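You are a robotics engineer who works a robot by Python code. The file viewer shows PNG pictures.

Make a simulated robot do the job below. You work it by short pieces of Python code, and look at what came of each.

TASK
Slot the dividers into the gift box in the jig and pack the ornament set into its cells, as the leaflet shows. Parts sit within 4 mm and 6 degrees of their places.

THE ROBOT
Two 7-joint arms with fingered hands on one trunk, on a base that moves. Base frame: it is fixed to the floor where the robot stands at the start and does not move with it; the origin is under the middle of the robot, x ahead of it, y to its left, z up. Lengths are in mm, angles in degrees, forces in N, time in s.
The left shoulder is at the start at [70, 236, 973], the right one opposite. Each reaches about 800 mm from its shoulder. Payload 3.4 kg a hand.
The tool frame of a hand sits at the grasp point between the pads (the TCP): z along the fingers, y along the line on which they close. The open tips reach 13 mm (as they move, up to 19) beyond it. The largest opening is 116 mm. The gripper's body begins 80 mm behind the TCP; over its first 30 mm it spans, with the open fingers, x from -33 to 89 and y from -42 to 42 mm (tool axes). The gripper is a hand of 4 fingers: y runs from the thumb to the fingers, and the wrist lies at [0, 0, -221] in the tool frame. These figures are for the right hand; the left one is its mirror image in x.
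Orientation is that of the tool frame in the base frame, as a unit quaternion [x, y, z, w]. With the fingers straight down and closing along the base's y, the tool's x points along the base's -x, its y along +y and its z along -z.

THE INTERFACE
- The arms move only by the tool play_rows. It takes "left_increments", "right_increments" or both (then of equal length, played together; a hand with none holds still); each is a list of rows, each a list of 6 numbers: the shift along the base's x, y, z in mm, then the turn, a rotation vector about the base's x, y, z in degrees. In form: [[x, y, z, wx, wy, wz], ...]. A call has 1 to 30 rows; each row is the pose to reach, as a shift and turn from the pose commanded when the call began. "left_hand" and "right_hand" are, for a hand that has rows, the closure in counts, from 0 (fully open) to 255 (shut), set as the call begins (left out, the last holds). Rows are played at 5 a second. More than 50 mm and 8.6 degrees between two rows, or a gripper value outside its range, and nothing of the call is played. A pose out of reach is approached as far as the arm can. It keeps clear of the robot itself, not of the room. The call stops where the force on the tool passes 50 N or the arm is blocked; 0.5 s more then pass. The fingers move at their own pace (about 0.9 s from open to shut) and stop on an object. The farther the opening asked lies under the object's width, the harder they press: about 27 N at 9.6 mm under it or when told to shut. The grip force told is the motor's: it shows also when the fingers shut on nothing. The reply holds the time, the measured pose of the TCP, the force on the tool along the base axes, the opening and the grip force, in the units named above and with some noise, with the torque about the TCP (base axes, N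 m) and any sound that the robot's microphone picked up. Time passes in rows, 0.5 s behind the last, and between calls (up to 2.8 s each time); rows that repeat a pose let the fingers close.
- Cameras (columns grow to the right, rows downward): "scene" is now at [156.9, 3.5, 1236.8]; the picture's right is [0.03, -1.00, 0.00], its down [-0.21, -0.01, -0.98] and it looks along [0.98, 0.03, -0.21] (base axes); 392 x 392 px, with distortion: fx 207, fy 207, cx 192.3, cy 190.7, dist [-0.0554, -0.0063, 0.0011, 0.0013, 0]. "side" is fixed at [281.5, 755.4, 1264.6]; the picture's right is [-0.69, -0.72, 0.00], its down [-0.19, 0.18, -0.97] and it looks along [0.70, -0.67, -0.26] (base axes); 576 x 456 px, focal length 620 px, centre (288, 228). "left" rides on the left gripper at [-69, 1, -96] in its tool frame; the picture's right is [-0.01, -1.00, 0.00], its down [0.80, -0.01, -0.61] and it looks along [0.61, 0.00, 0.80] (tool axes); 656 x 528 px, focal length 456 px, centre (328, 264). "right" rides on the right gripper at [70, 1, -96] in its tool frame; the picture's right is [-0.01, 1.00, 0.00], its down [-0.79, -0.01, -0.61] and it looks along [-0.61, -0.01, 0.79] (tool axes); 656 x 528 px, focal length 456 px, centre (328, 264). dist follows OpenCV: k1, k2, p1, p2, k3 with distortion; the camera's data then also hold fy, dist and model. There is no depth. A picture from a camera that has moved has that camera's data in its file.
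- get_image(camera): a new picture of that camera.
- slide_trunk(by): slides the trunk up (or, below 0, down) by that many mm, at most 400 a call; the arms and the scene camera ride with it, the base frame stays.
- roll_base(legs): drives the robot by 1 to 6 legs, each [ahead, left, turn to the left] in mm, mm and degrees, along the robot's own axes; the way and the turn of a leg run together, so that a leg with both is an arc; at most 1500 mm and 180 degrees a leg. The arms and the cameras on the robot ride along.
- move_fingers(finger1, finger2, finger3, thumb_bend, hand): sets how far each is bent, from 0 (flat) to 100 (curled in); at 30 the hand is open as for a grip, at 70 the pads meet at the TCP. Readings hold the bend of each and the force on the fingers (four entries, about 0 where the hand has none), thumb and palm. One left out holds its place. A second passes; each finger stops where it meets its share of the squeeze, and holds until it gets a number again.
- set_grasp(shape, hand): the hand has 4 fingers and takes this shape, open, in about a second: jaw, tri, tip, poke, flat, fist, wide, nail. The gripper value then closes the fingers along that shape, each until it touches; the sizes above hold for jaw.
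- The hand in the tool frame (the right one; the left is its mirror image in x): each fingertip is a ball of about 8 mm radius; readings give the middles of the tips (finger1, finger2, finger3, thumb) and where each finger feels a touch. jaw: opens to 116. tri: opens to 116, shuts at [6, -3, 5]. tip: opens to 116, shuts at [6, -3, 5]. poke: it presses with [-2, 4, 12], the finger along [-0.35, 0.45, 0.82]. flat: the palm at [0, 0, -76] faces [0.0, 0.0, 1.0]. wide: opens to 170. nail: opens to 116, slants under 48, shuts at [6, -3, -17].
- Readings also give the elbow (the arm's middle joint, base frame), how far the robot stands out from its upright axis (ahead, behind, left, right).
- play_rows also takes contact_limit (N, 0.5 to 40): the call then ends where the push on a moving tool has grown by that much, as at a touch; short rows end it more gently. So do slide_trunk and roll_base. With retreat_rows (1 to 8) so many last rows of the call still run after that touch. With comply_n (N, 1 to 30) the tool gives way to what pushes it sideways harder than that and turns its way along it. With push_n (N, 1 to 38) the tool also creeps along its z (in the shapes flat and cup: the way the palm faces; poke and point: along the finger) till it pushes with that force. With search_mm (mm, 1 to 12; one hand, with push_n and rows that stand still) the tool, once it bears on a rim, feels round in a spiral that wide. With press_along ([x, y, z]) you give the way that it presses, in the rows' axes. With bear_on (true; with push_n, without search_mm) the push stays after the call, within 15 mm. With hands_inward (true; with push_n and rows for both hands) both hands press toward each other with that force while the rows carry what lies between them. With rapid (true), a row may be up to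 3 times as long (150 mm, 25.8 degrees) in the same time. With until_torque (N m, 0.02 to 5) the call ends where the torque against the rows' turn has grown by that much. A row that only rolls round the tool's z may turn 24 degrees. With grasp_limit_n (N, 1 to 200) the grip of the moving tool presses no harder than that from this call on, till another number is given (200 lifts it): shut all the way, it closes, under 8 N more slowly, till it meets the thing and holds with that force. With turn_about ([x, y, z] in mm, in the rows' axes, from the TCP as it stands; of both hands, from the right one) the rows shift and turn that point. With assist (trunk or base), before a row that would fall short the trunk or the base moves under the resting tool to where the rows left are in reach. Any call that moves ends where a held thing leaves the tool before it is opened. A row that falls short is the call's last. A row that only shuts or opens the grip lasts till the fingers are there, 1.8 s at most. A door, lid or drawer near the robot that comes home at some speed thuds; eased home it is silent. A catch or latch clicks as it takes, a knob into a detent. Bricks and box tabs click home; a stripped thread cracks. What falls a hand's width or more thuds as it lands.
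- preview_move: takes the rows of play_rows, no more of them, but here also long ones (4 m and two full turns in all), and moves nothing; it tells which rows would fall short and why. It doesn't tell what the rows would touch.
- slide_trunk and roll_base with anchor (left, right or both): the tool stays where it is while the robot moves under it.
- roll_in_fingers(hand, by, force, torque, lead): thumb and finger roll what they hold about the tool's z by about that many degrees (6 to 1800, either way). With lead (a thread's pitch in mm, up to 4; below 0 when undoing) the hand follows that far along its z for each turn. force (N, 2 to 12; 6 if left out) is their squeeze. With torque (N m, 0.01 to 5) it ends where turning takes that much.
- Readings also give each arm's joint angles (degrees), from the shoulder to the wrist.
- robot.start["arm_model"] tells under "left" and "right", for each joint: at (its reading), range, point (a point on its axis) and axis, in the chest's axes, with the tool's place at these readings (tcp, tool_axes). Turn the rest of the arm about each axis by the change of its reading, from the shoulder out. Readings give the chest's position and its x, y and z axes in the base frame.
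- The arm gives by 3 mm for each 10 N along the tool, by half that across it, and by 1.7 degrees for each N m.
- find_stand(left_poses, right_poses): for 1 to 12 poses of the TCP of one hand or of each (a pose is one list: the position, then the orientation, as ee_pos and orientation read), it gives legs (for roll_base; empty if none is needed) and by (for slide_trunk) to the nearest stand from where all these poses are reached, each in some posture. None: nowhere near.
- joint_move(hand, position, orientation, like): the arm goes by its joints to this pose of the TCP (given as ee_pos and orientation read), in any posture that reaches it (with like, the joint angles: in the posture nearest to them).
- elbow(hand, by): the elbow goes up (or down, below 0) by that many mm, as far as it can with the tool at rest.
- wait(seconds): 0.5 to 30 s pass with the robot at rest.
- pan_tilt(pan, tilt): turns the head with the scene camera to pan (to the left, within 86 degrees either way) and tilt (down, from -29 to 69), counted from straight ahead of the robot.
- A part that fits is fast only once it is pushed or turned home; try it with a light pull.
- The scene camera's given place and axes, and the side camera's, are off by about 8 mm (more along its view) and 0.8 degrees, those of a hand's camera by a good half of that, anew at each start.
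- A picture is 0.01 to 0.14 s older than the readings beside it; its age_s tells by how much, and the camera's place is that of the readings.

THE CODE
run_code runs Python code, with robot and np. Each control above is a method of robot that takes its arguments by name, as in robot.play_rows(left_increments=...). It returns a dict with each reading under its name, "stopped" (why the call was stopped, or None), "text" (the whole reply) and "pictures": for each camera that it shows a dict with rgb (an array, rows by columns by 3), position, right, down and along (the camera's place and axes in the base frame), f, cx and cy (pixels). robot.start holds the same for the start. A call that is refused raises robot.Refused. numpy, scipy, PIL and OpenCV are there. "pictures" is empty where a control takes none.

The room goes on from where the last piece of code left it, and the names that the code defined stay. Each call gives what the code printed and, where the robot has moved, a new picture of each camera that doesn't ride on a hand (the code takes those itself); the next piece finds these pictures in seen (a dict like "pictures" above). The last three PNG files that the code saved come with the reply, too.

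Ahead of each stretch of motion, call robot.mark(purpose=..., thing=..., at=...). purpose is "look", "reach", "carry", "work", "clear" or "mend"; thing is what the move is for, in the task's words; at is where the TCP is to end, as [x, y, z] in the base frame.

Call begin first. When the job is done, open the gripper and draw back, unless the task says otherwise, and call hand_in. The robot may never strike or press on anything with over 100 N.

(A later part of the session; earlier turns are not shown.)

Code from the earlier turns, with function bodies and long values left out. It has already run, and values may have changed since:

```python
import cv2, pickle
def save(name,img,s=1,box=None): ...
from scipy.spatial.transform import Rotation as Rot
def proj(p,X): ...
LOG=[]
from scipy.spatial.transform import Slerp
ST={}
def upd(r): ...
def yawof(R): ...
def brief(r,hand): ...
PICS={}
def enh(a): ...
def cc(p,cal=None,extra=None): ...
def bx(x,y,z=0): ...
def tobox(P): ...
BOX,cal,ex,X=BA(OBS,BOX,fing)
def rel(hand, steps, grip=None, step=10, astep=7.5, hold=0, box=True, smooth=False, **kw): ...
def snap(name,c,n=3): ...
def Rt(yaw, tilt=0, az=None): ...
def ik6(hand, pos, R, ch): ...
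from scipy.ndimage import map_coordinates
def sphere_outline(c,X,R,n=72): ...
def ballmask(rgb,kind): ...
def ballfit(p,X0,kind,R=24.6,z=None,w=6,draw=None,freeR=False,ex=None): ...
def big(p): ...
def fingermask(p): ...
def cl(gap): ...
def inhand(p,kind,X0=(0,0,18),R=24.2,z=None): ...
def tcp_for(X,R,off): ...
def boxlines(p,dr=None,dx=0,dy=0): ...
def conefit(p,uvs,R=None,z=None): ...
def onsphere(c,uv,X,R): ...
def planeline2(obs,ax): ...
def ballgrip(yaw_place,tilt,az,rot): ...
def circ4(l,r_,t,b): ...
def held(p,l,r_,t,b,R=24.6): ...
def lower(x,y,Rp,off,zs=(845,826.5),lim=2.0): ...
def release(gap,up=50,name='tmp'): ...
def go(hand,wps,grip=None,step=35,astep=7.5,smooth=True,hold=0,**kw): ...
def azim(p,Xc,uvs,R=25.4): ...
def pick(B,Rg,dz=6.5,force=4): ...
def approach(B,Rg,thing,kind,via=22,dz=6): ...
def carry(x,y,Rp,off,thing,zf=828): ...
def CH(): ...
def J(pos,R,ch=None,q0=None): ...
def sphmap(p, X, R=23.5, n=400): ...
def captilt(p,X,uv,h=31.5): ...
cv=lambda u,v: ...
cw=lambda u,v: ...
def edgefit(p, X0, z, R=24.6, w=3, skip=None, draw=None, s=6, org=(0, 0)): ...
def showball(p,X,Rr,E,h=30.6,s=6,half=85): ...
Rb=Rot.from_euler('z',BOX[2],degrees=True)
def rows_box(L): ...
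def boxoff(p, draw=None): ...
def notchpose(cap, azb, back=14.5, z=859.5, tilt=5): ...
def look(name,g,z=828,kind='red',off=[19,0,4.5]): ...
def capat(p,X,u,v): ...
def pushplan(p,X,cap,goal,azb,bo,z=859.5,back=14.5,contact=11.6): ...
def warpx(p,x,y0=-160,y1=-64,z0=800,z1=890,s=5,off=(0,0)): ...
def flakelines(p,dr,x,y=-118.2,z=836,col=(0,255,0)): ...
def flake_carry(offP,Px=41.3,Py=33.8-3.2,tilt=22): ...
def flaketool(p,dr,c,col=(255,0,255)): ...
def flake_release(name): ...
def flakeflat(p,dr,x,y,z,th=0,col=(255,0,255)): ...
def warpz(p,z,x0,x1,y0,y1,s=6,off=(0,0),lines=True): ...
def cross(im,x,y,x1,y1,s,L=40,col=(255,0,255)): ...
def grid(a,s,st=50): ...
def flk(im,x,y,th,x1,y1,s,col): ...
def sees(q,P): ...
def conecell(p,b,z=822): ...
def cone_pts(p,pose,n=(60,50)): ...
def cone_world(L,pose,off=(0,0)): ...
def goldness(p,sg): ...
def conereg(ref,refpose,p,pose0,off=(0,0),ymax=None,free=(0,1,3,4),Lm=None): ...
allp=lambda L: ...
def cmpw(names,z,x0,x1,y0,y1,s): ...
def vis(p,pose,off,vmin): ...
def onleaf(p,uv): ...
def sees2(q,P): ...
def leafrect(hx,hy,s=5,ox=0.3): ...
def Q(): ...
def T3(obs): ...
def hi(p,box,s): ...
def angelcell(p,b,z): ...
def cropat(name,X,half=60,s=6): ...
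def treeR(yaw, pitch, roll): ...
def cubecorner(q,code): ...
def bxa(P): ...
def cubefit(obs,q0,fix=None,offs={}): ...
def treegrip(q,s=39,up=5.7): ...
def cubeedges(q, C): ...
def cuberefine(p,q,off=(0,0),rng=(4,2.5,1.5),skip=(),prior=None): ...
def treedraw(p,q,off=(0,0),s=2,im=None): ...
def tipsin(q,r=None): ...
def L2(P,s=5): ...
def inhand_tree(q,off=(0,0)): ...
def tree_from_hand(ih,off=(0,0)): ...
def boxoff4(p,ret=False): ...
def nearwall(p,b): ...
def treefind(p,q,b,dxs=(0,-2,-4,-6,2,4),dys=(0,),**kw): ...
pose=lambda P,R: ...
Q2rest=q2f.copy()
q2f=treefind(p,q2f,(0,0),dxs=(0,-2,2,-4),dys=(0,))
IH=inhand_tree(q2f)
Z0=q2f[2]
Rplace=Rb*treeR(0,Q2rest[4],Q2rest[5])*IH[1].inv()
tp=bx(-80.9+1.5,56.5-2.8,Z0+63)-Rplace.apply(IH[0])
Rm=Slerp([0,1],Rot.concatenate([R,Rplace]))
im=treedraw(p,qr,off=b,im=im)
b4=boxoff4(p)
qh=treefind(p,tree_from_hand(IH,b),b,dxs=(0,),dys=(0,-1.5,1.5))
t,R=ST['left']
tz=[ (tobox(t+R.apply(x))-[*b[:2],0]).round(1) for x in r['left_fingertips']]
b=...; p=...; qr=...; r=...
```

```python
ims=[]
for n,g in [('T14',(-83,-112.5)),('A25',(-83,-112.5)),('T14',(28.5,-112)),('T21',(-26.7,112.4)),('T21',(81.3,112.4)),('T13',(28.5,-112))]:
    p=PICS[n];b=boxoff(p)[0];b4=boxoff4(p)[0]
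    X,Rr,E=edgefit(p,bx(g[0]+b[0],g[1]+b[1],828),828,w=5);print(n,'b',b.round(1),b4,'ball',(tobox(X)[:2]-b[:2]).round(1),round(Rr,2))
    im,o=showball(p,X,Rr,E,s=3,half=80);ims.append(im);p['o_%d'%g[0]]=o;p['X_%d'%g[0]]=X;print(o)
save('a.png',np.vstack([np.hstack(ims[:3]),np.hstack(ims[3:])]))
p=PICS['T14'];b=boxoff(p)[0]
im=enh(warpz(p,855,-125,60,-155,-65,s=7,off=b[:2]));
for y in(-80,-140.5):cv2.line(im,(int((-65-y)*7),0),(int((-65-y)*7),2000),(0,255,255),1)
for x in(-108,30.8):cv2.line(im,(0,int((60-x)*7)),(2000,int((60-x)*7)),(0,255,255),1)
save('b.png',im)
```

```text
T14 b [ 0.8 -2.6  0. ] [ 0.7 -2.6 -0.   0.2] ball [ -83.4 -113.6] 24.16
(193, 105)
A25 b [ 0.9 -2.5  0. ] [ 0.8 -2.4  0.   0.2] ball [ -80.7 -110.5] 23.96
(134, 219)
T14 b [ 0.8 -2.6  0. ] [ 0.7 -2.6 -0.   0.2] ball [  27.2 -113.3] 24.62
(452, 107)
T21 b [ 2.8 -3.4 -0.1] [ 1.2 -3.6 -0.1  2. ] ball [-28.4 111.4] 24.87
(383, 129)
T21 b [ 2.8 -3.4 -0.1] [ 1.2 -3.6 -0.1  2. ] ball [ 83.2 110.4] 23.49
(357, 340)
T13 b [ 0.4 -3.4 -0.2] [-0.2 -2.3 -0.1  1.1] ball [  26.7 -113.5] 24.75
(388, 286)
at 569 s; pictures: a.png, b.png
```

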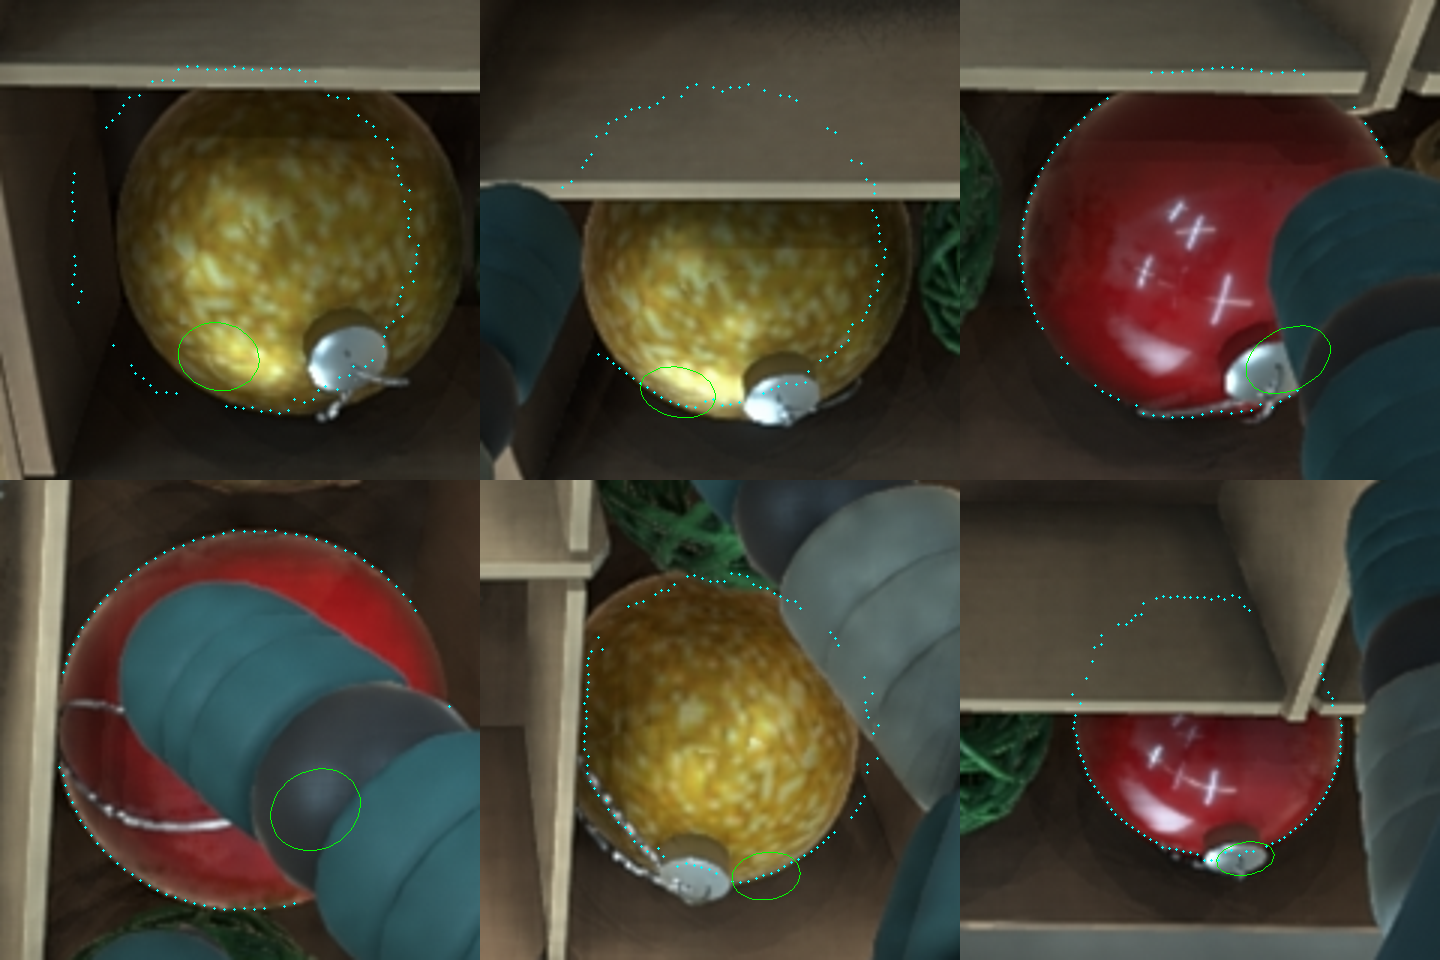

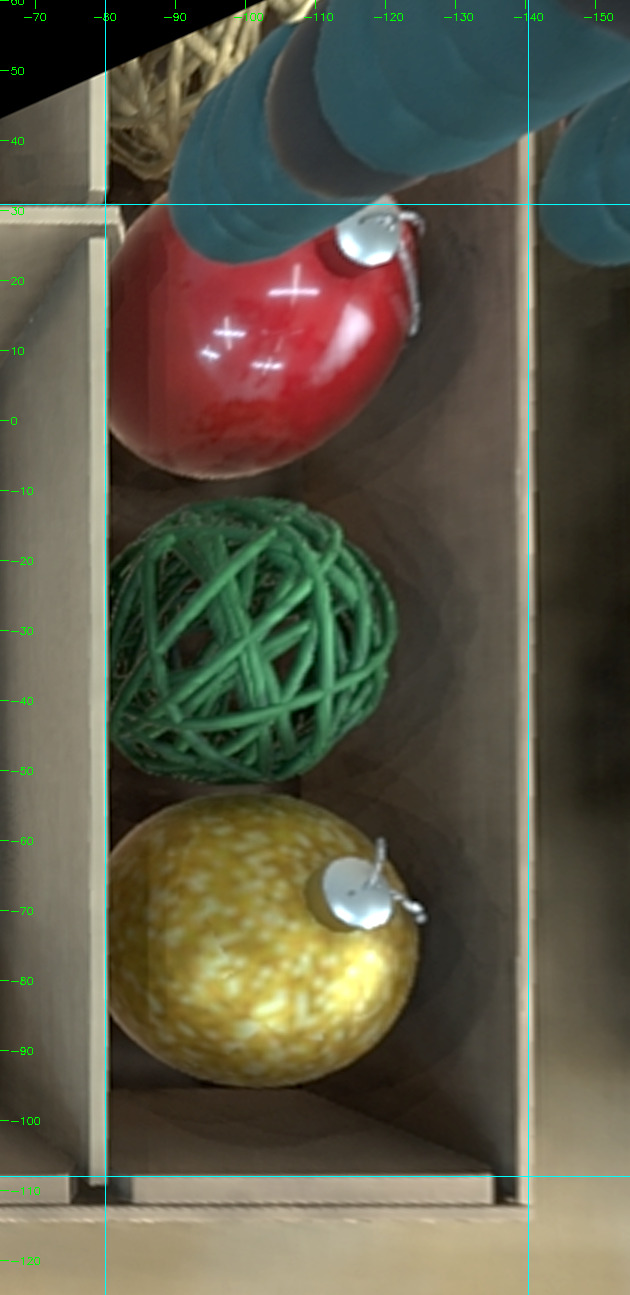

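```python
def occl(C,P):
    # True where the ray from camera C to points P (box rel coords) passes a divider or wall
    o=np.zeros(len(P),bool);D=P-C
    for ax,v,top,a,b in[(1,82.3,853.5,-112,112),(1,79.7,853.5,-112,112),(1,-81.3,853.5,-112,112),(1,-78.7,853.5,-112,112),(1,-13.4,853.5,-112,112),(0,30.8,853.5,-86,87),(1,140.5,855.8,-112,112),(1,-140.5,855.8,-112,112),(0,-108,855.8,-141,141),(0,108.8,855.8,-141,141)]:
        t=(v-C[ax])/D[:,ax];X=C+t[:,None]*D;o|=(t>0)&(t<1)&(X[:,2]<top)&(X[:,1-ax]>a)&(X[:,1-ax]<b)
    return o
def ballfit2(p,g,kind,b,z=828.,R=24.7,span=10):
    c=cc(p);of=np.r_[b[:2],0];C=tobox(c['position'])-of;f=cv2.GaussianBlur(p['rgb'].astype(np.float32),(0,0),.6);ex=cv2.dilate(fingermask(p).astype(np.uint8),np.ones((7,7)))>0
    ch=f[...,0]*(1 if kind=='red' else 1)-(f[...,1] if kind=='red' else f[...,2])*.6
    th=np.linspace(0,2*np.pi,120,endpoint=False)
    def ring(x,y,r):
        X=np.array([x,y,z]);d=X-C;Dn=np.linalg.norm(d);d/=Dn;a=np.cross(d,[1,0.01,0]);a/=np.linalg.norm(a);bb=np.cross(d,a);s=r/Dn
        return C+np.sqrt(Dn*Dn-r*r)*(np.sqrt(1-s*s)*d+s*(np.outer(np.cos(th),a)+np.outer(np.sin(th),bb)))
    a_=np.radians(BOX[2]);M=np.array([[np.cos(a_),-np.sin(a_),0],[np.sin(a_),np.cos(a_),0],[0,0,1]])
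    W=lambda P:(P+of)@M.T+[BOX[0],BOX[1],0]
    def score(x,y,r,w=.5,full=False):
        P=ring(x,y,r);u0=proj(c,W(ring(x,y,r-w)));u1=proj(c,W(ring(x,y,r+w)))
        ok=(u1.min(1)>1)&(u1[:,0]<654)&(u1[:,1]<526)&~occl(C,P)&~occl(C,ring(x,y,r+2))
        ui=np.int32(np.clip(u1,0,[655,527]));ok&=~ex[ui[:,1],ui[:,0]]
        if ok.sum()<25:return -1 if not full else (-1,0)
        v=map_coordinates(ch,[u0[ok,1],u0[ok,0]],order=1)-map_coordinates(ch,[u1[ok,1],u1[ok,0]],order=1);s=np.mean(np.sign(v)*np.sqrt(abs(v)))
        return (s,ok.sum()) if full else s
    best=max((score(x,y,R,.9),x,y) for x in g[0]+np.arange(-span,span+.1,1.) for y in g[1]+np.arange(-7,7.1,1.))
    if best[0]<0:return None
    from scipy.optimize import minimize
    s=minimize(lambda v:-score(*v,.35)+.3*(v[2]-R)**2,[best[1],best[2],R],method='Nelder-Mead',options=dict(initial_simplex=np.array([best[1],best[2],R])+np.r_[np.zeros((1,3)),np.eye(3)*.4],xatol=.02,fatol=.002))
    return s.x,score(*s.x,.35,True)
BG={'goldR':((-80.5,-111.3),'gold'),'redR':((27.5,-111.3),'red'),'redL':((-26.5,111.3),'red'),'goldL':((81.5,111.3),'gold')}
keys=list(PICS.keys());recent=[k for k in keys[keys.index('L120'):] if PICS[k].get('cam')=='left']
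BO={}
for k in recent:
    p=PICS[k];c=cc(p);vis_=[]
    for n,(g,kind) in BG.items():
        X=bx(*g,835);d=(X-c['position'])@c['along'];uv=proj(c,X[None])[0]
        if d>40 and 25<uv[0]<631 and 25<uv[1]<503 and np.linalg.norm(X-c['position'])<300:vis_.append(n)
    if vis_:BO[k]=vis_
print(BO)
```

```text
{'L120': ['redL', 'goldL'], 'L121': ['redL'], 'L122': ['redL'], 'L123': ['redL'], 'L124': ['redL', 'goldL'], 'L125': ['redL', 'goldL'], 'L126': ['redL', 'goldL'], 'L127': ['redL', 'goldL'], 'L128': ['goldL'], 'L129': ['goldL'], 'L130': ['goldL'], 'F4': ['redR'], 'F5': ['redR'], 'F6': ['redR'], 'F7': ['redR'], 'F11': ['redR'], 'F12': ['redR'], 'F13': ['redR'], 'F14': ['redR'], 'F15': ['redR'], 'F16': ['redR'], 'F17': ['goldL'], 'F18': ['goldL'], 'F19': ['goldL'], 'F20': ['goldL'], 'F21': ['goldL'], 'F22': ['goldL'], 'F23': ['goldL'], 'F24': ['goldL'], 'F25': ['goldL'], 'F26': ['goldR', 'redR'], 'F32': ['goldR', 'redR'], 'F36': ['redR'], 'F37': ['redR'], 'F38': ['redR'], 'F39': ['redR'], 'K4': ['redR'], 'K5': ['redR'], 'K6': ['redR'], 'K7': ['goldR', 'redR'], 'K8': ['redR'], 'K9': ['redR'], 'K10': ['redR'], 'K14': ['goldR', 'redR'], 'K15': ['goldR', 'redR'], 'K16': ['goldR', 'redR'], 'K17': ['redR'], 'A11': ['goldR'], 'A12': ['goldR'], 'A13': ['goldR'], 'A14': ['goldR', 'redR'], 'A15': ['goldR', 'redR'], 'A16': ['goldR', 'redR'], 'A17': ['goldR', 'redR'], 'A18': ['goldR', 'redR'], 'A19': ['goldR', 'redR'], 'A20': ['goldR', 'redR'], 'A21': ['goldR', 'redR'], 'A22': ['goldR', 'redR'], 'A23': ['goldR', 'redR'], 'A24': ['goldR', 'redR'], 'A25': ['goldR', 'redR'], 'T5': ['redR', 'redL', 'goldL'], 'T6': ['redL', 'goldL'], 'T7': ['redL', 'goldL'], 'T8': ['redR', 'redL', 'goldL'], 'T9': ['goldR', 'redR'], 'T13': ['goldR', 'redR'], 'T14': ['goldR', 'redR'], 'T19': ['redL', 'goldL'],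 'T20': ['redL', 'goldL'], 'T20b': ['redL', 'goldL'], 'T21': ['redL', 'goldL']}
at 569 s; pictures: none, as the robot has not moved
```

```python
import time
t0=time.time();FIT={}
sel={'goldR':['F26','F32','K7','K14','K16','A11','A13','A14','A15','A25','T9','T13','T14'],'redR':['F4','F11','F32','F39','K7','K16','A15','A25','T13','T14'],'redL':['L120','L124','L127','T5','T8','T19','T21'],'goldL':['L124','L127','L128','L130','F17','F21','F25','T8','T19','T21']}
for n,ks in sel.items():
    for k in ks:
        p=PICS[k];bo=boxoff(p)
        b=bo[0].copy() if bo else np.array([1,-2.7,0.])
        if not bo or bo[2]<3:b[0]=1.0
        f_=ballfit2(p,BG[n][0],BG[n][1],b)
        if f_:FIT[n,k]=(f_[0],b);print(n,k,'b',b.round(1),f_[0].round(1),round(f_[1][0],1),f_[1][1])
    print(time.time()-t0)
```

```text
goldR F26 b [ 0.4 -2.4 -0. ] [ -77.2 -112.9   24.9] 4.8 53
goldR F32 b [ 1.1 -3.3  0. ] [ -76.5 -112.4   24.9] 4.6 53
goldR K7 b [ 0.8 -2.3 -0.1] [ -77.5 -114.5   24.7] 3.0 25
goldR A11 b [ 1.  -1.6 -0.1] [ -79.5 -118.3   24.7] -1 0
goldR A13 b [ 1.  -1.7 -0. ] [ -77.1 -113.8   24.9] 4.3 34
goldR A14 b [ 1.5 -3.   0. ] [ -77.6 -114.    24.9] 4.8 69
goldR A15 b [ 1.5 -3.   0. ] [ -77.6 -114.    24.9] 4.8 69
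goldR A25 b [ 0.9 -2.5  0. ] [ -76.8 -113.4   24.8] 4.6 59
goldR T9 b [ 1.  -3.7 -0.1] [ -77.  -112.9   24.8] 5.3 47
goldR T13 b [ 0.4 -3.4 -0.2] [ -77.8 -113.2   24.8] 3.8 61
goldR T14 b [ 0.8 -2.6  0. ] [ -76.3 -113.2   24.7] 3.7 93
6.65972638130188
redR F4 b [ 1.4 -3.  -0.1] [  26.5 -112.4   24.9] 4.1 52
redR F11 b [ 0.3 -3.7 -0.1] [  26.7 -112.6   25. ] 4.2 55
redR F32 b [ 1.1 -3.3  0. ] [  27.2 -113.    24.6] 5.3 53
redR F39 b [-0.3 -3.6 -0.1] [  27.7 -113.    24.9] 3.2 59
redR K7 b [ 0.8 -2.3 -0.1] [  27.6 -113.8   24.8] 5.5 69
redR K16 b [ 0.2 -3.  -0.1] [  27.3 -113.8   24.6] 4.2 67
redR A15 b [ 1.5 -3.   0. ] [  27.2 -113.9   25. ] 3.6 70
redR A25 b [ 0.9 -2.5  0. ] [  26.9 -112.9   24.7] 4.1 51
redR T13 b [ 0.4 -3.4 -0.2] [  26.5 -113.    24.9] 4.5 61
redR T14 b [ 0.8 -2.6  0. ] [  27.4 -113.3   24.8] 3.9 60
11.532365798950195
redL L120 b [-0.2 -3.6 -0. ] [-31.1 107.7  24.7] 5.3 120
redL L124 b [-0.9 -4.  -0.1] [-26.5 112.1  24.9] 3.8 58
redL L127 b [-0.  -2.2 -0.1] [-27.2 112.   24.6] 2.9 52
redL T5 b [ 3.  -3.4 -0.1] [-28.1 112.3  24.9] 4.7 44
redL T8 b [ 0.9 -3.2 -0.1] [-27.9 111.3  24.8] 6.2 46
redL T19 b [ 3.2 -2.5  0.2] [-28.5 111.4  24.7] 5.0 57
redL T21 b [ 2.8 -3.4 -0.1] [-28.4 111.4  24.9] 5.2 78
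14.67871642112732
goldL L124 b [-0.9 -4.  -0.1] [ 84.5 108.1  24.6] 4.0 38
goldL L127 b [-0.  -2.2 -0.1] [ 82.9 108.6  24.6] 2.5 33
goldL L128 b [ 1.4 -2.8 -0. ] [ 82.7 107.7  24.8] 4.9 78
goldL L130 b [ 1.  -3.1 -0. ] [ 81.9 116.9  24.3] 3.2 25
goldL F17 b [ 1.  -3.5 -0.4] [ 80.3 111.3  24.9] 5.0 60
goldL F21 b [ 0.4 -1.8 -0.2] [ 83.2 106.3  24.7] 4.9 81
goldL F25 b [ 1.2 -2.7 -0.3] [ 83.2 106.6  24.7] 4.9 81
goldL T19 b [ 3.2 -2.5  0.2] [ 84.3 105.5  24.9] 1.1 62
goldL T21 b [ 2.8 -3.4 -0.1] [ 83.7 106.2  25.2] 3.2 91
19.1197452545166
at 569 s; pictures: none, as the robot has not moved
```

```python
def clockof(p):
    if 'ee' not in p:return None
    d=[np.linalg.norm(np.array(l['left_ee_pos'])-p['ee']) for l in LOG];i=int(np.argmin(d));return LOG[i]['clock']
ims=[]
for k in['L128','L129','L130','F17','F18','F19','F20','F21','F22','F25','T19','T21']:
    p=PICS[k];bo=boxoff(p);b=bo[0].copy() if bo else np.array([1,-2.7,0.])
    if not bo or bo[2]<3:b[0]=1.0
    f_=ballfit2(p,(81.5,111.3),'gold',b);print(k,clockof(p),b.round(1),f_ and (f_[0].round(1),round(f_[1][0],1),f_[1][1]),tobox(p['ee']).round())
    X=bx(f_[0][0]+b[0],f_[0][1]+b[1],828) if f_ else bx(82,109,828)
    im,o=showball(p,X,24.7,sphere_outline(cc(p),X,24.7,60),s=2,half=95);cv2.putText(im,k,(5,20),0,.7,(255,255,0),2);ims.append(im)
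save('a.png',np.vstack([np.hstack(ims[i:i+4]) for i in(0,4,8)]))
for l in LOG:
    if 330<l['clock']<428:print(l['clock'],tobox(l['left_ee_pos']).round(),'y%.0f'%yawof(Rot.from_quat(l['left_orientation'])),l['left_force'],l['left_finger_gap'],l['stopped'] and l['stopped'][:60])
```

```text
L128 346.1 [ 1.4 -2.8 -0. ] (array([ 82.7, 107.7,  24.8]), np.float32(4.9), np.int64(78)) [ 85. 102. 875.]
L129 347.3 [ 1.7 -2.8 -0.1] (array([ 82.7, 107.4,  24.7]), np.float32(4.3), np.int64(79)) [ 85. 104. 866.]
L130 349.7 [ 1.  -3.1 -0. ] (array([ 81.9, 116.9,  24.3]), np.float32(3.2), np.int64(25)) [ 77. 114. 867.]
F17 385.9 [ 1.  -3.5 -0.4] (array([ 80.3, 111.3,  24.9]), np.float32(5.0), np.int64(60)) [ 68.  33. 875.]
F18 388.3 [ 1.8 -1.6 -0.2] (array([ 89.4, 105.5,  25. ]), np.float32(0.4), np.int64(25)) [ 65.  34. 829.]
F19 389.3 [ 1.7 -1.4 -0.1] None [ 67.  33. 826.]
F20 391.1 [ 1.6 -2.7 -0.2] None [ 70.  33. 825.]
F21 393.4 [ 0.4 -1.8 -0.2] (array([ 83.2, 106.3,  24.7]), np.float32(4.9), np.int64(81)) [ 65.  35. 883.]
F22 394.9 [ 0.3 -1.9 -0.3] (array([ 83.1, 106.4,  24.7]), np.float32(4.9), np.int64(81)) [ 65.  35. 883.]
F25 399.7 [ 1.2 -2.7 -0.3] (array([ 83.2, 106.6,  24.7]), np.float32(4.9), np.int64(81)) [ 67.  33. 884.]
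T19 564.4 [ 3.2 -2.5  0.2] (array([ 84.3, 105.5,  24.9]), np.float32(1.1), np.int64(62)) [-33.  55. 887.]
T21 568.6 [ 2.8 -3.4 -0.1] (array([ 83.7, 106.2,  25.2]), np.float32(3.2), np.int64(91)) [-34.  53. 892.]
333.7 [-22. 112. 880.] y52 [-0.4, 0.2, 0.2] 0.0 None
336.2 [ 24. 109. 875.] y95 [-0.2, 0.7, 0.8] 24.1 None
337.7 [ 22. 108. 855.] y95 [0.1, -0.1, -0.6] 24.1 None
339.4 [ 24. 109. 848.] y95 [0.2, -0.4, 0.3] 24.1 None
341.9 [ 27. 110. 847.] y95 [-1.7, 0.5, 1.8] 22.2 None
342.5 [ 29. 108. 847.] y95 [-1.3, 0.3, 0.6] 22.2 None
344.3 [ 32. 109. 879.] y95 [0.6, -0.4, 0.6] 27.1 None
346.1 [ 85. 102. 875.] y131 [-0.4, 0.0, 0.4] 0.1 None
347.3 [ 85. 104. 866.] y131 [-0.1, 0.9, 0.8] 0.1 None
349.7 [ 77. 114. 867.] y131 [0.1, 0.7, -0.1] 0.1 None
350.8 [ 79. 112. 884.] y131 [0.2, -0.5, 0.1] 0.1 None
353.2 [ 171. -121.  889.] y95 [-0.3, 0.5, -0.3] 19.1 None
354.5 [ 169. -116.  865.] y95 [0.1, 1.0, 0.0] 19.1 None
356.0 [ 169. -116.  865.] y95 [0.6, -0.2, -0.4] 1.4 None
359.0 [ 62.  34. 922.] y95 [-0.1, -0.8, 0.0] 1.3 None
361.8 [ 61.  32. 865.] y95 [0.7, 0.2, 0.6] 1.9 None
363.9 [ 61.  34. 861.] y95 [-0.5, 0.4, 1.2] 1.7 stopped in row 6 (left hand): the force on the tool changed 
366.8 [ 77.  32. 903.] y95 [-0.5, 1.0, -0.1] 11.2 None
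368.9 [ 208. -118.  890.] y95 [0.2, -0.5, -0.5] 16.0 None
370.4 [ 209. -117.  863.] y95 [-0.7, 0.1, -0.4] 16.0 None
371.7 [ 209. -117.  863.] y95 [-0.2, -0.9, 0.7] 0.4 None
374.9 [ 65.  33. 917.] y95 [0.2, 0.1, -0.4] 0.5 None
377.4 [ 63.  32. 866.] y95 [-0.2, 0.8, -0.4] 0.5 None
378.4 [ 61.  34. 862.] y95 [0.4, 0.3, 0.0] 0.5 None
379.1 [ 60.  33. 861.] y95 [0.0, 0.1, -0.6] 0.5 None
380.1 [ 60.  33. 861.] y95 [-0.4, -0.3, 0.5] 0.5 stopped in row 1 (left hand): the force on the tool changed 
382.9 [ 74.  32. 906.] y95 [0.0, 0.0, 0.1] 13.5 None
385.9 [ 68.  33. 875.] y-175 [0.4, -0.6, -0.7] 6.7 None
388.3 [ 65.  34. 829.] y-175 [0.1, 0.8, 0.4] 6.7 None
389.3 [ 67.  33. 826.] y-175 [-0.6, -0.8, 0.5] 7.5 stopped in row 1 (left hand): the force on the tool changed 
391.1 [ 70.  33. 825.] y-175 [-0.7, 0.0, 1.0] 7.5 None
392.5 [ 64.  35. 883.] y-175 [-0.2, 0.0, 0.0] 7.4 None
393.4 [ 65.  35. 883.] y-175 [0.2, 0.2, 0.4] 0.1 None
394.9 [ 65.  35. 883.] y-175 [-0.5, -0.7, 0.2] 0.1 None
396.4 [ 65.  35. 883.] y-175 [0.8, 0.4, 1.2] 11.6 None
397.9 [ 65.  35. 883.] y-175 [-0.2, -0.3, -0.1] 35.2 None
398.8 [ 67.  33. 884.] y-175 [0.0, -0.2, -1.5] 108.6 None
399.7 [ 67.  33. 884.] y-175 [-0.1, 0.3, 0.9] 141.5 None
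400.6 [ 67.  33. 884.] y-175 [-0.6, 0.0, 0.0] 116.1 None
403.6 [  1.  34. 875.] y95 [-0.2, 0.4, -0.3] 116.1 None
406.1 [ -1.  32. 824.] y95 [-0.7, 0.3, 0.4] 116.1 None
407.2 [  0.  32. 824.] y95 [-0.4, 0.1, 1.5] 116.1 stopped in row 1 (left hand): the force on the tool changed 
408.1 [  4.  30. 823.] y95 [-0.4, 0.3, 0.6] 113.9 None
409.2 [ 13.  31. 824.] y95 [-0.4, 0.1, 2.6] 115.9 None
410.4 [  7.  32. 823.] y95 [-0.2, -0.2, 2.1] 116.0 None
411.1 [  4.  31. 822.] y95 [-0.1, -0.5, 0.7] 115.8 None
412.3 [  6.  29. 878.] y95 [0.0, 0.4, -0.5] 115.8 None
415.0 [ 249. -116.  886.] y95 [1.2, 0.0, 0.3] 16.5 None
416.4 [ 248. -120.  862.] y95 [-0.2, 0.1, 0.6] 16.5 None
417.9 [ 248. -120.  862.] y95 [0.7, -0.3, 0.0] 0.1 None
421.1 [ 63.  33. 921.] y96 [1.0, -1.1, -0.1] 0.1 None
423.7 [ 61.  32. 868.] y95 [0.3, 0.2, 0.4] 0.1 None
424.9 [ 62.  32. 865.] y96 [-0.1, 0.0, 1.5] 0.1 stopped in row 1 (left hand): the force on the tool changed 
427.9 [ 76.  31. 910.] y95 [0.5, 0.6, 0.7] 12.0 None
at 569 s; pictures: a.png
```

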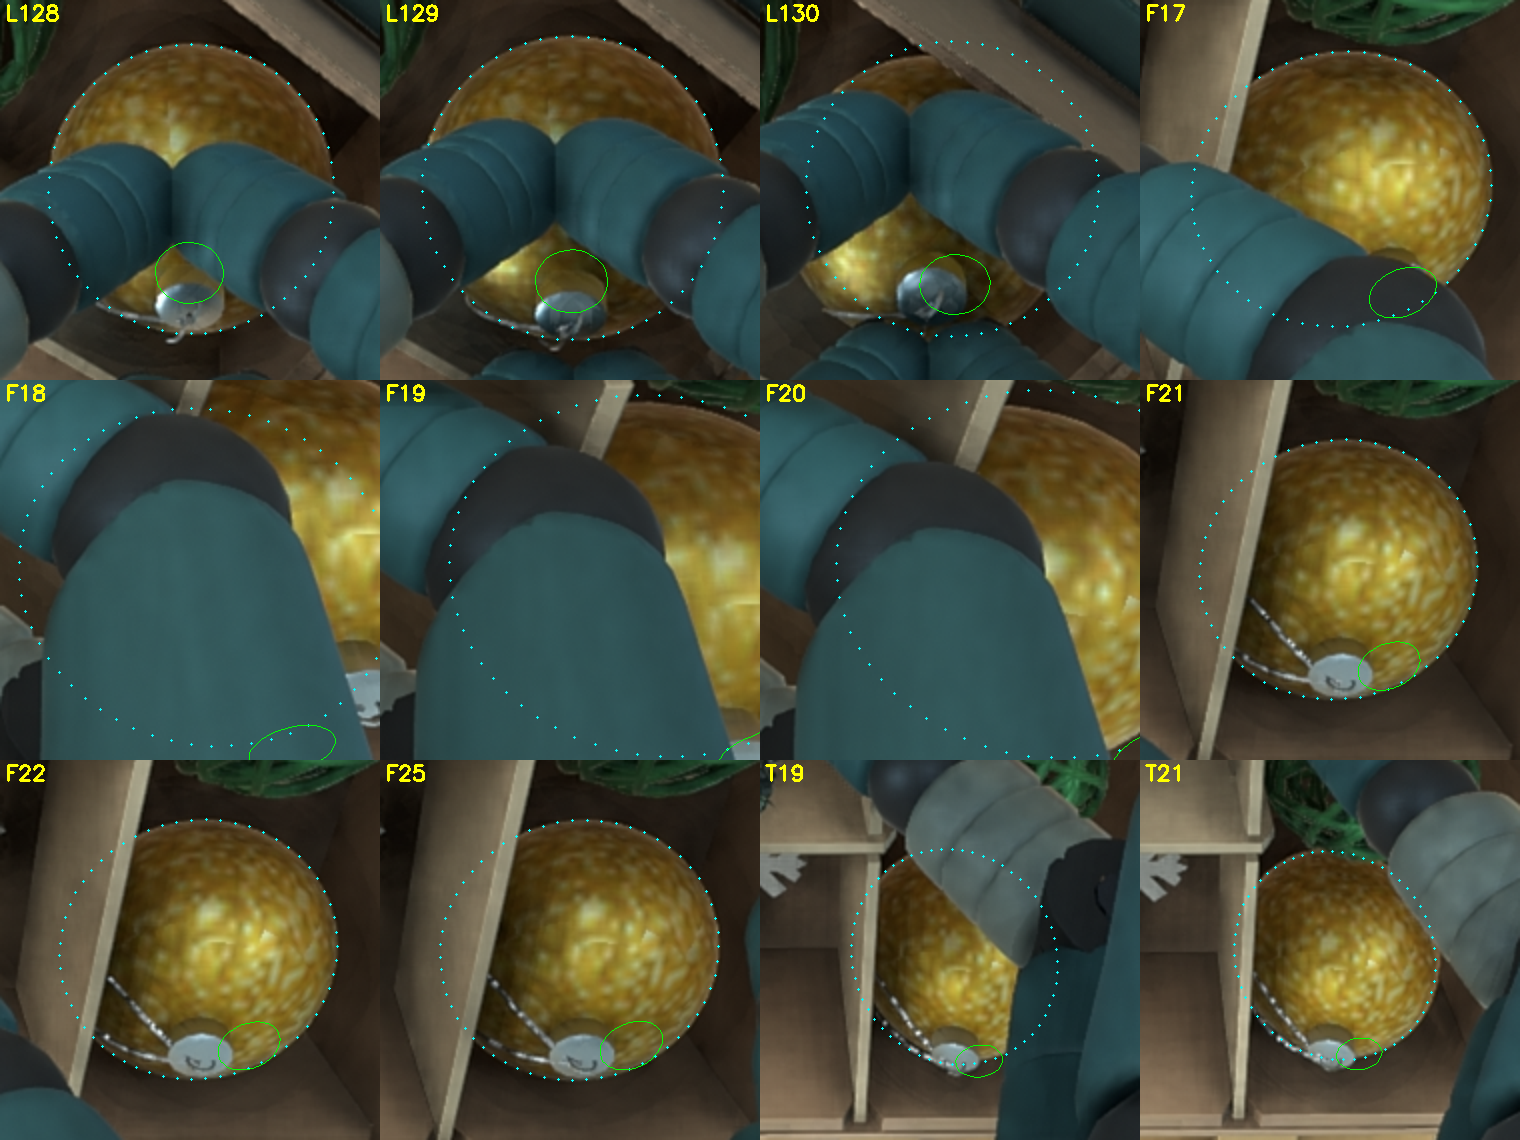

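```python
def capfit(p,ball,b,t0=(0,0),span=22,h=30.6,rc=5.0,draw=None):
    # fit the rim of the silver cap top as a disc tilted with the ball
    c=cc(p);of=np.r_[b[:2],0];f=cv2.GaussianBlur(p['rgb'].astype(np.float32),(0,0),.6);ch=f[...,2];ex=fingermask(p);X=np.r_[ball[:2],828.]+of;a=np.linspace(0,2*np.pi,48,endpoint=False)
    a_=np.radians(BOX[2]);M=np.array([[np.cos(a_),-np.sin(a_),0],[np.sin(a_),np.cos(a_),0],[0,0,1]])
    def ring(t,r,hh=h):
        R=Rot.from_rotvec([-t[1],t[0],0],degrees=True);return proj(c,(X+R.apply(np.c_[r*np.cos(a),r*np.sin(a),np.full(48,hh)]))@M.T+[BOX[0],BOX[1],0])
    def sc(t,w):
        u0,u1=ring(t,rc-w),ring(t,rc+w);ui=np.int32(np.clip(u1,0,[655,527]));ok=~ex[ui[:,1],ui[:,0]]
        if ok.sum()<20:return -9
        v=map_coordinates(ch,[u0[ok,1],u0[ok,0]],order=1)-map_coordinates(ch,[u1[ok,1],u1[ok,0]],order=1);return np.mean(np.sign(v)*np.sqrt(abs(v)))
    best=max((sc((x,y),.8),x,y) for x in t0[0]+np.arange(-span,span+.1,1.5) for y in t0[1]+np.arange(-span,span+.1,1.5))
    best=max((sc((x,y),.4),x,y) for x in best[1]+np.arange(-2,2.1,.25) for y in best[2]+np.arange(-2,2.1,.25))
    return np.array(best[1:]),best[0],ring(best[1:],rc)
def ballshow(k,n,s=3,half=75,b=None,g=None):
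    p=PICS[k]
    if b is None:
        bo=boxoff(p);b=bo[0].copy() if bo else np.array([1,-2.7,0.])
        if not bo or bo[2]<3:b[0]=1.0
    f_=ballfit2(p,BG[n][0] if g is None else g,BG[n][1],b);t,sc_,rg=capfit(p,f_[0],b)
    X=bx(f_[0][0]+b[0],f_[0][1]+b[1],828);im,o=showball(p,X,24.7,sphere_outline(cc(p),X,f_[0][2],60),s=s,half=half)
    cv2.polylines(im,[np.int32((rg-o+.5)*s)],True,(255,0,255),1);cv2.putText(im,k+' '+n,(5,20),0,.6,(255,255,0),2)
    print(k,n,'b',np.round(b,1),'pos',f_[0].round(1),'err',(f_[0][:2]-BG[n][0]).round(1),'tilt',t,round(float(sc_),1));return im,f_[0],t
L=[('T14','goldR'),('A25','goldR'),('T13','goldR'),('A15','goldR'),('T14','redR'),('T13','redR'),('K7','redR'),('F39','redR'),('T5','redL'),('T8','redL'),('F25','goldL'),('T21','goldL')]
ims=[ballshow(*x)[0] for x in L]
save('a.png',np.vstack([np.hstack(ims[i:i+4]) for i in(0,4,8)]))
```

```text
T14 goldR b [ 0.8 -2.6  0. ] pos [ -76.3 -113.2   24.7] err [ 4.2 -1.9] tilt [17.  -2.8] 8.2
A25 goldR b [ 0.9 -2.5  0. ] pos [ -76.8 -113.4   24.8] err [ 3.7 -2.1] tilt [18.2 -0.5] 8.4
T13 goldR b [ 0.4 -3.4 -0.2] pos [ -77.8 -113.2   24.8] err [ 2.7 -1.9] tilt [17.5  0.5] 6.9
A15 goldR b [ 1.5 -3.   0. ] pos [ -77.6 -114.    24.9] err [ 2.9 -2.7] tilt [18.2 -1. ] 8.7
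T14 redR b [ 0.8 -2.6  0. ] pos [  27.4 -113.3   24.8] err [-0.1 -2. ] tilt [-3.2 -4.5] 8.5
T13 redR b [ 0.4 -3.4 -0.2] pos [  26.5 -113.    24.9] err [-1.  -1.7] tilt [-3.  -1.2] 7.2
K7 redR b [ 0.8 -2.3 -0.1] pos [  27.6 -113.8   24.8] err [ 0.1 -2.5] tilt [-0.5 -1.8] 8.8
F39 redR b [-0.3 -3.6 -0.1] pos [  27.7 -113.    24.9] err [ 0.2 -1.7] tilt [ 0.8 -1.2] 7.8
T5 redL b [ 3.  -3.4 -0.1] pos [-28.1 112.3  24.9] err [-1.6  1. ] tilt [-2.5 -5.8] 8.9
T8 redL b [ 0.9 -3.2 -0.1] pos [-27.9 111.3  24.8] err [-1.4  0. ] tilt [-20.  -12.5] 3.7
F25 goldL b [ 1.2 -2.7 -0.3] pos [ 83.2 106.6  24.7] err [ 1.7 -4.7] tilt [  5.8 -13.5] 7.8
T21 goldL b [ 2.8 -3.4 -0.1] pos [ 83.7 106.2  25.2] err [ 2.2 -5.1] tilt [  2.  -11.8] 6.6
at 569 s; pictures: a.png
```

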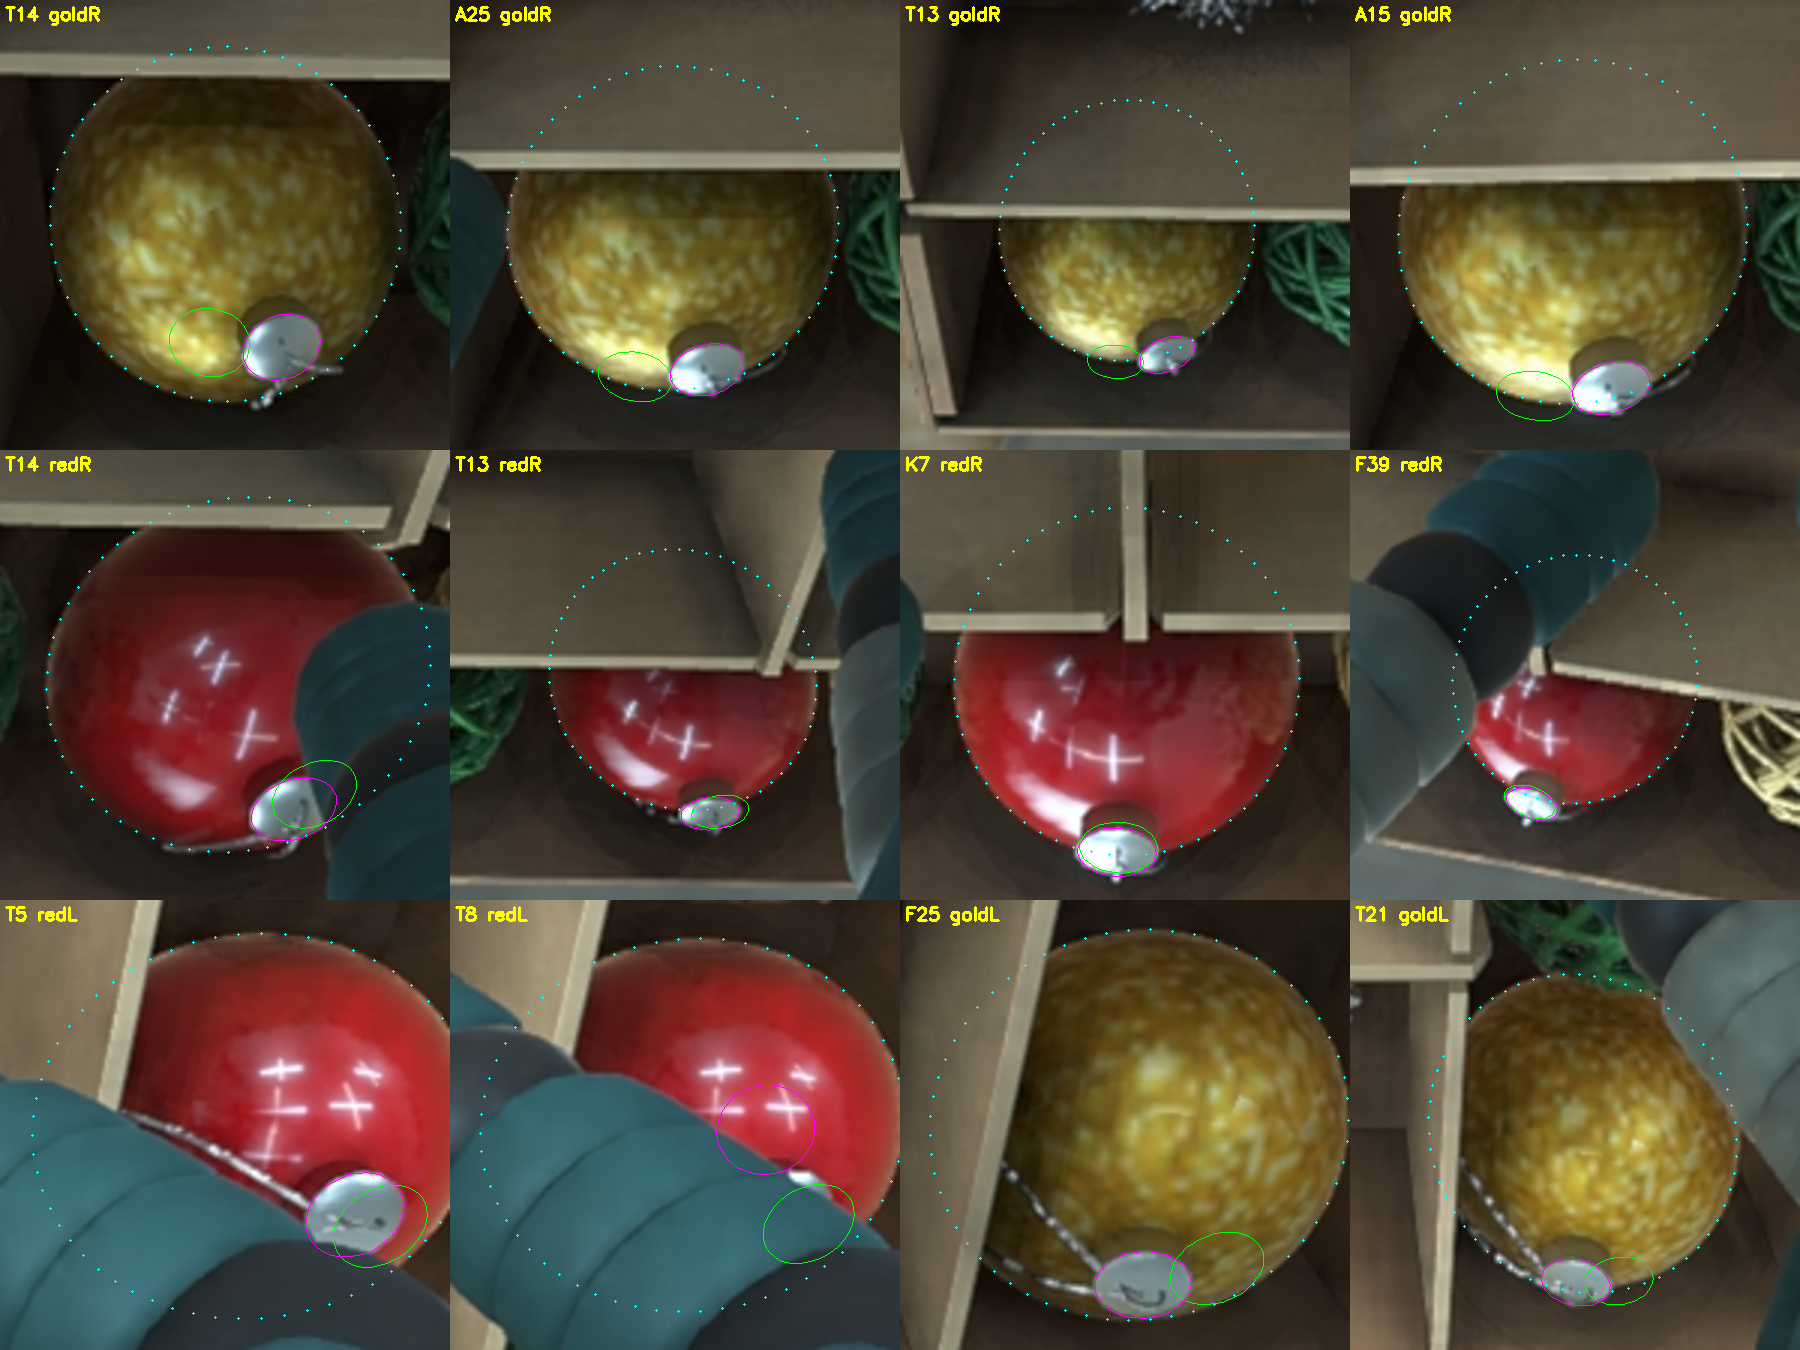

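```python
def capray(k,n,h):
    p=PICS[k];bo=boxoff(p);b=bo[0].copy() if bo else np.array([1,-2.7,0.])
    if not bo or bo[2]<3:b[0]=1.0
    if (n,k) not in FIT2:FIT2[n,k]=ballfit2(p,BG[n][0],BG[n][1],b)[0]
    out=[capfit(p,FIT2[n,k],b,h=hh,span=21)[:2] for hh in h];C=tobox(cc(p)['position'])
    print(n,k,'cam',C.round(),'R %.2f'%FIT2[n,k][2],[(o[0].tolist(),round(float(o[1]),1)) for o in out])
FIT2={}
for n,ks in [('redR',['T14','T13','K7','K16','F39','F32','F4','F11','K9']),('goldR',['T14','A25','T13','A15','F26','F32','T9']),('goldL',['F25','F21','T21','T19']),('redL',['T5','T6','L127'])]:
    for k in ks:
        try:capray(k,n,[30.6,29.5,28.5,27.5])
        except Exception as e:print(n,k,e)
```

```text
redR T14 cam [ -59.  -24. 1003.] R 24.75 [([-3.25, -4.5], 8.5), ([-2.5, -6.0], 8.3), ([-1.5, -7.5], 8.0), ([-0.5, -8.75], 7.7)]
redR T13 cam [ -57.   94. 1005.] R 24.87 [([-3.0, -1.25], 7.2), ([-2.0, -4.0], 7.0), ([-0.75, -7.5], 6.3), ([-0.25, -10.75], 5.4)]
redR K7 cam [ 37.  24. 971.] R 24.83 [([-0.5, -1.75], 8.8), ([-0.75, -4.5], 8.8), ([-1.0, -7.25], 8.1), ([-1.25, -10.0], 6.6)]
redR K16 cam [ 58.  27. 964.] R 24.63 [([0.5, -0.5], 8.6), ([0.0, -3.0], 8.9), ([-0.75, -6.0], 8.6), ([-1.5, -8.75], 7.3)]
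redR F39 cam [  95.  104. 1004.] R 24.85 [([0.75, -1.25], 7.8), ([-0.5, -4.75], 7.8), ([-1.75, -8.0], 7.1), ([-3.0, -11.5], 6.1)]
redR F32 cam [  7. 101. 975.] R 24.64 [([-1.5, 1.25], 6.8), ([-1.25, -2.0], 7.0), ([-1.0, -6.25], 6.9), ([-21.0, 11.75], 6.3)]
redR F4 cam [  99.  105. 1010.] R 24.89 [([0.75, -1.75], 7.9), ([-0.25, -5.0], 7.7), ([-1.75, -8.25], 7.2), ([-2.5, -11.5], 6.2)]
redR F11 cam [ 102.  104. 1006.] R 24.96 [([0.75, -2.0], 7.8), ([-0.5, -5.5], 7.6), ([-1.5, -9.0], 6.8), ([-3.0, -12.5], 5.9)]
redR K9 cam [ 44.  22. 926.] R 24.85 [([0.0, 1.0], 7.1), ([-0.75, -3.25], 8.6), ([-1.25, -7.25], 6.7), ([-16.0, 14.75], 5.8)]
goldR T14 cam [ -59.  -24. 1003.] R 24.66 [([17.0, -2.75], 8.2), ([17.5, -4.25], 8.2), ([18.0, -5.75], 8.0), ([18.5, -7.25], 7.7)]
goldR A25 cam [-27.  26. 985.] R 24.77 [([18.25, -0.5], 8.4), ([18.25, -2.75], 8.4), ([18.25, -5.0], 8.0), ([18.25, -7.5], 7.2)]
goldR T13 cam [ -57.   94. 1005.] R 24.83 [([17.5, 0.5], 6.9), ([17.75, -2.75], 6.9), ([18.0, -5.75], 6.5), ([18.25, -9.25], 5.7)]
goldR A15 cam [-27.  25. 973.] R 24.94 [([18.25, -1.0], 8.7), ([18.25, -3.5], 8.5), ([18.0, -6.0], 7.8), ([18.0, -8.75], 6.5)]
goldR F26 cam [  2. 106. 972.] R 24.88 [([19.0, 1.0], 7.3), ([18.5, -2.75], 7.5), ([17.75, -6.25], 6.7), ([1.0, 8.0], 6.0)]
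goldR F32 cam [  7. 101. 975.] R 24.93 [([19.0, 0.25], 7.5), ([18.0, -3.25], 7.5), ([17.5, -6.5], 6.9), ([0.5, 7.25], 6.1)]
goldR T9 cam [-66. 103. 952.] R 24.80 [([16.75, 3.75], 5.9), ([17.25, -0.75], 6.4), ([-10.5, 16.75], 5.9), ([-11.0, 14.0], 6.0)]
goldL F25 cam [ -5.  33. 981.] R 24.73 [([5.75, -13.5], 7.8), ([7.5, -13.0], 7.6), ([9.0, -12.5], 7.3), ([10.75, -11.75], 6.7)]
goldL F21 cam [ -7.  35. 980.] R 24.67 [([5.25, -13.5], 8.0), ([7.0, -13.0], 7.9), ([8.75, -12.5], 7.5), ([10.75, -11.75], 6.9)]
goldL T21 cam [ -85.   56. 1002.] R 25.17 [([2.0, -11.75], 6.6), ([4.25, -11.25], 6.6), ([6.75, -11.0], 6.4), ([9.5, -10.75], 5.8)]
goldL T19 cam [-85.  57. 995.] R 24.86 [([-0.25, -9.5], 5.7), ([2.25, -9.25], 5.9), ([4.5, -9.0], 5.9), ([7.25, -8.75], 5.8)]
redL T5 cam [-90.   8. 995.] R 24.88 [([-2.5, -5.75], 8.9), ([-2.0, -4.25], 8.7), ([-1.5, -3.0], 8.6), ([-0.75, -2.0], 8.3)]
redL T6 cam [-91.   9. 979.] R 24.79 [([-15.25, 8.5], 5.7), ([-15.0, 11.0], 5.7), ([-14.25, 13.75], 6.0), ([-13.75, 17.0], 6.1)]
redL L127 cam [ 29. 182. 943.] R 24.64 [([14.0, -0.25], 1.7), ([13.25, -1.5], 1.9), ([12.75, -2.75], 2.0), ([12.0, -4.5], 2.0)]
at 569 s; pictures: none, as the robot has not moved
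```

```python
ks=[k for k in PICS if PICS[k].get('cam')=='left' and 'ee' in PICS[k] and tobox(PICS[k]['ee'])[1]<-150 and k[0]=='L' and k!='LF']
print([(k,tobox(PICS[k]['ee']).round().tolist()) for k in ks])
ims=[]
for k in ks[:20]:
    im=cv2.resize(PICS[k]['rgb'],(394,317)).copy();cv2.putText(im,k,(5,20),0,.7,(255,255,0),2);ims.append(im)
while len(ims)%4:ims.append(ims[0]*0)
save('a.png',np.vstack([np.hstack(ims[i:i+4]) for i in range(0,len(ims),4)]))
```

```text
[('L31', [-2.0, -305.0, 951.0]), ('L32', [3.0, -342.0, 849.0]), ('L33', [3.0, -340.0, 851.0]), ('L34', [5.0, -340.0, 842.0]), ('L35', [6.0, -342.0, 867.0]), ('L36', [4.0, -341.0, 830.0]), ('L37', [3.0, -344.0, 854.0]), ('L43', [5.0, -253.0, 881.0]), ('L44', [7.0, -253.0, 838.0]), ('L45', [7.0, -251.0, 835.0]), ('L49', [-72.0, -250.0, 885.0]), ('L50', [-71.0, -252.0, 834.0]), ('L55', [73.0, -340.0, 830.0]), ('L60', [-65.0, -360.0, 836.0]), ('L65', [5.0, -423.0, 829.0]), ('L82', [-65.0, -419.0, 835.0]), ('L86', [72.0, -425.0, 833.0])]
at 569 s; pictures: a.png
```

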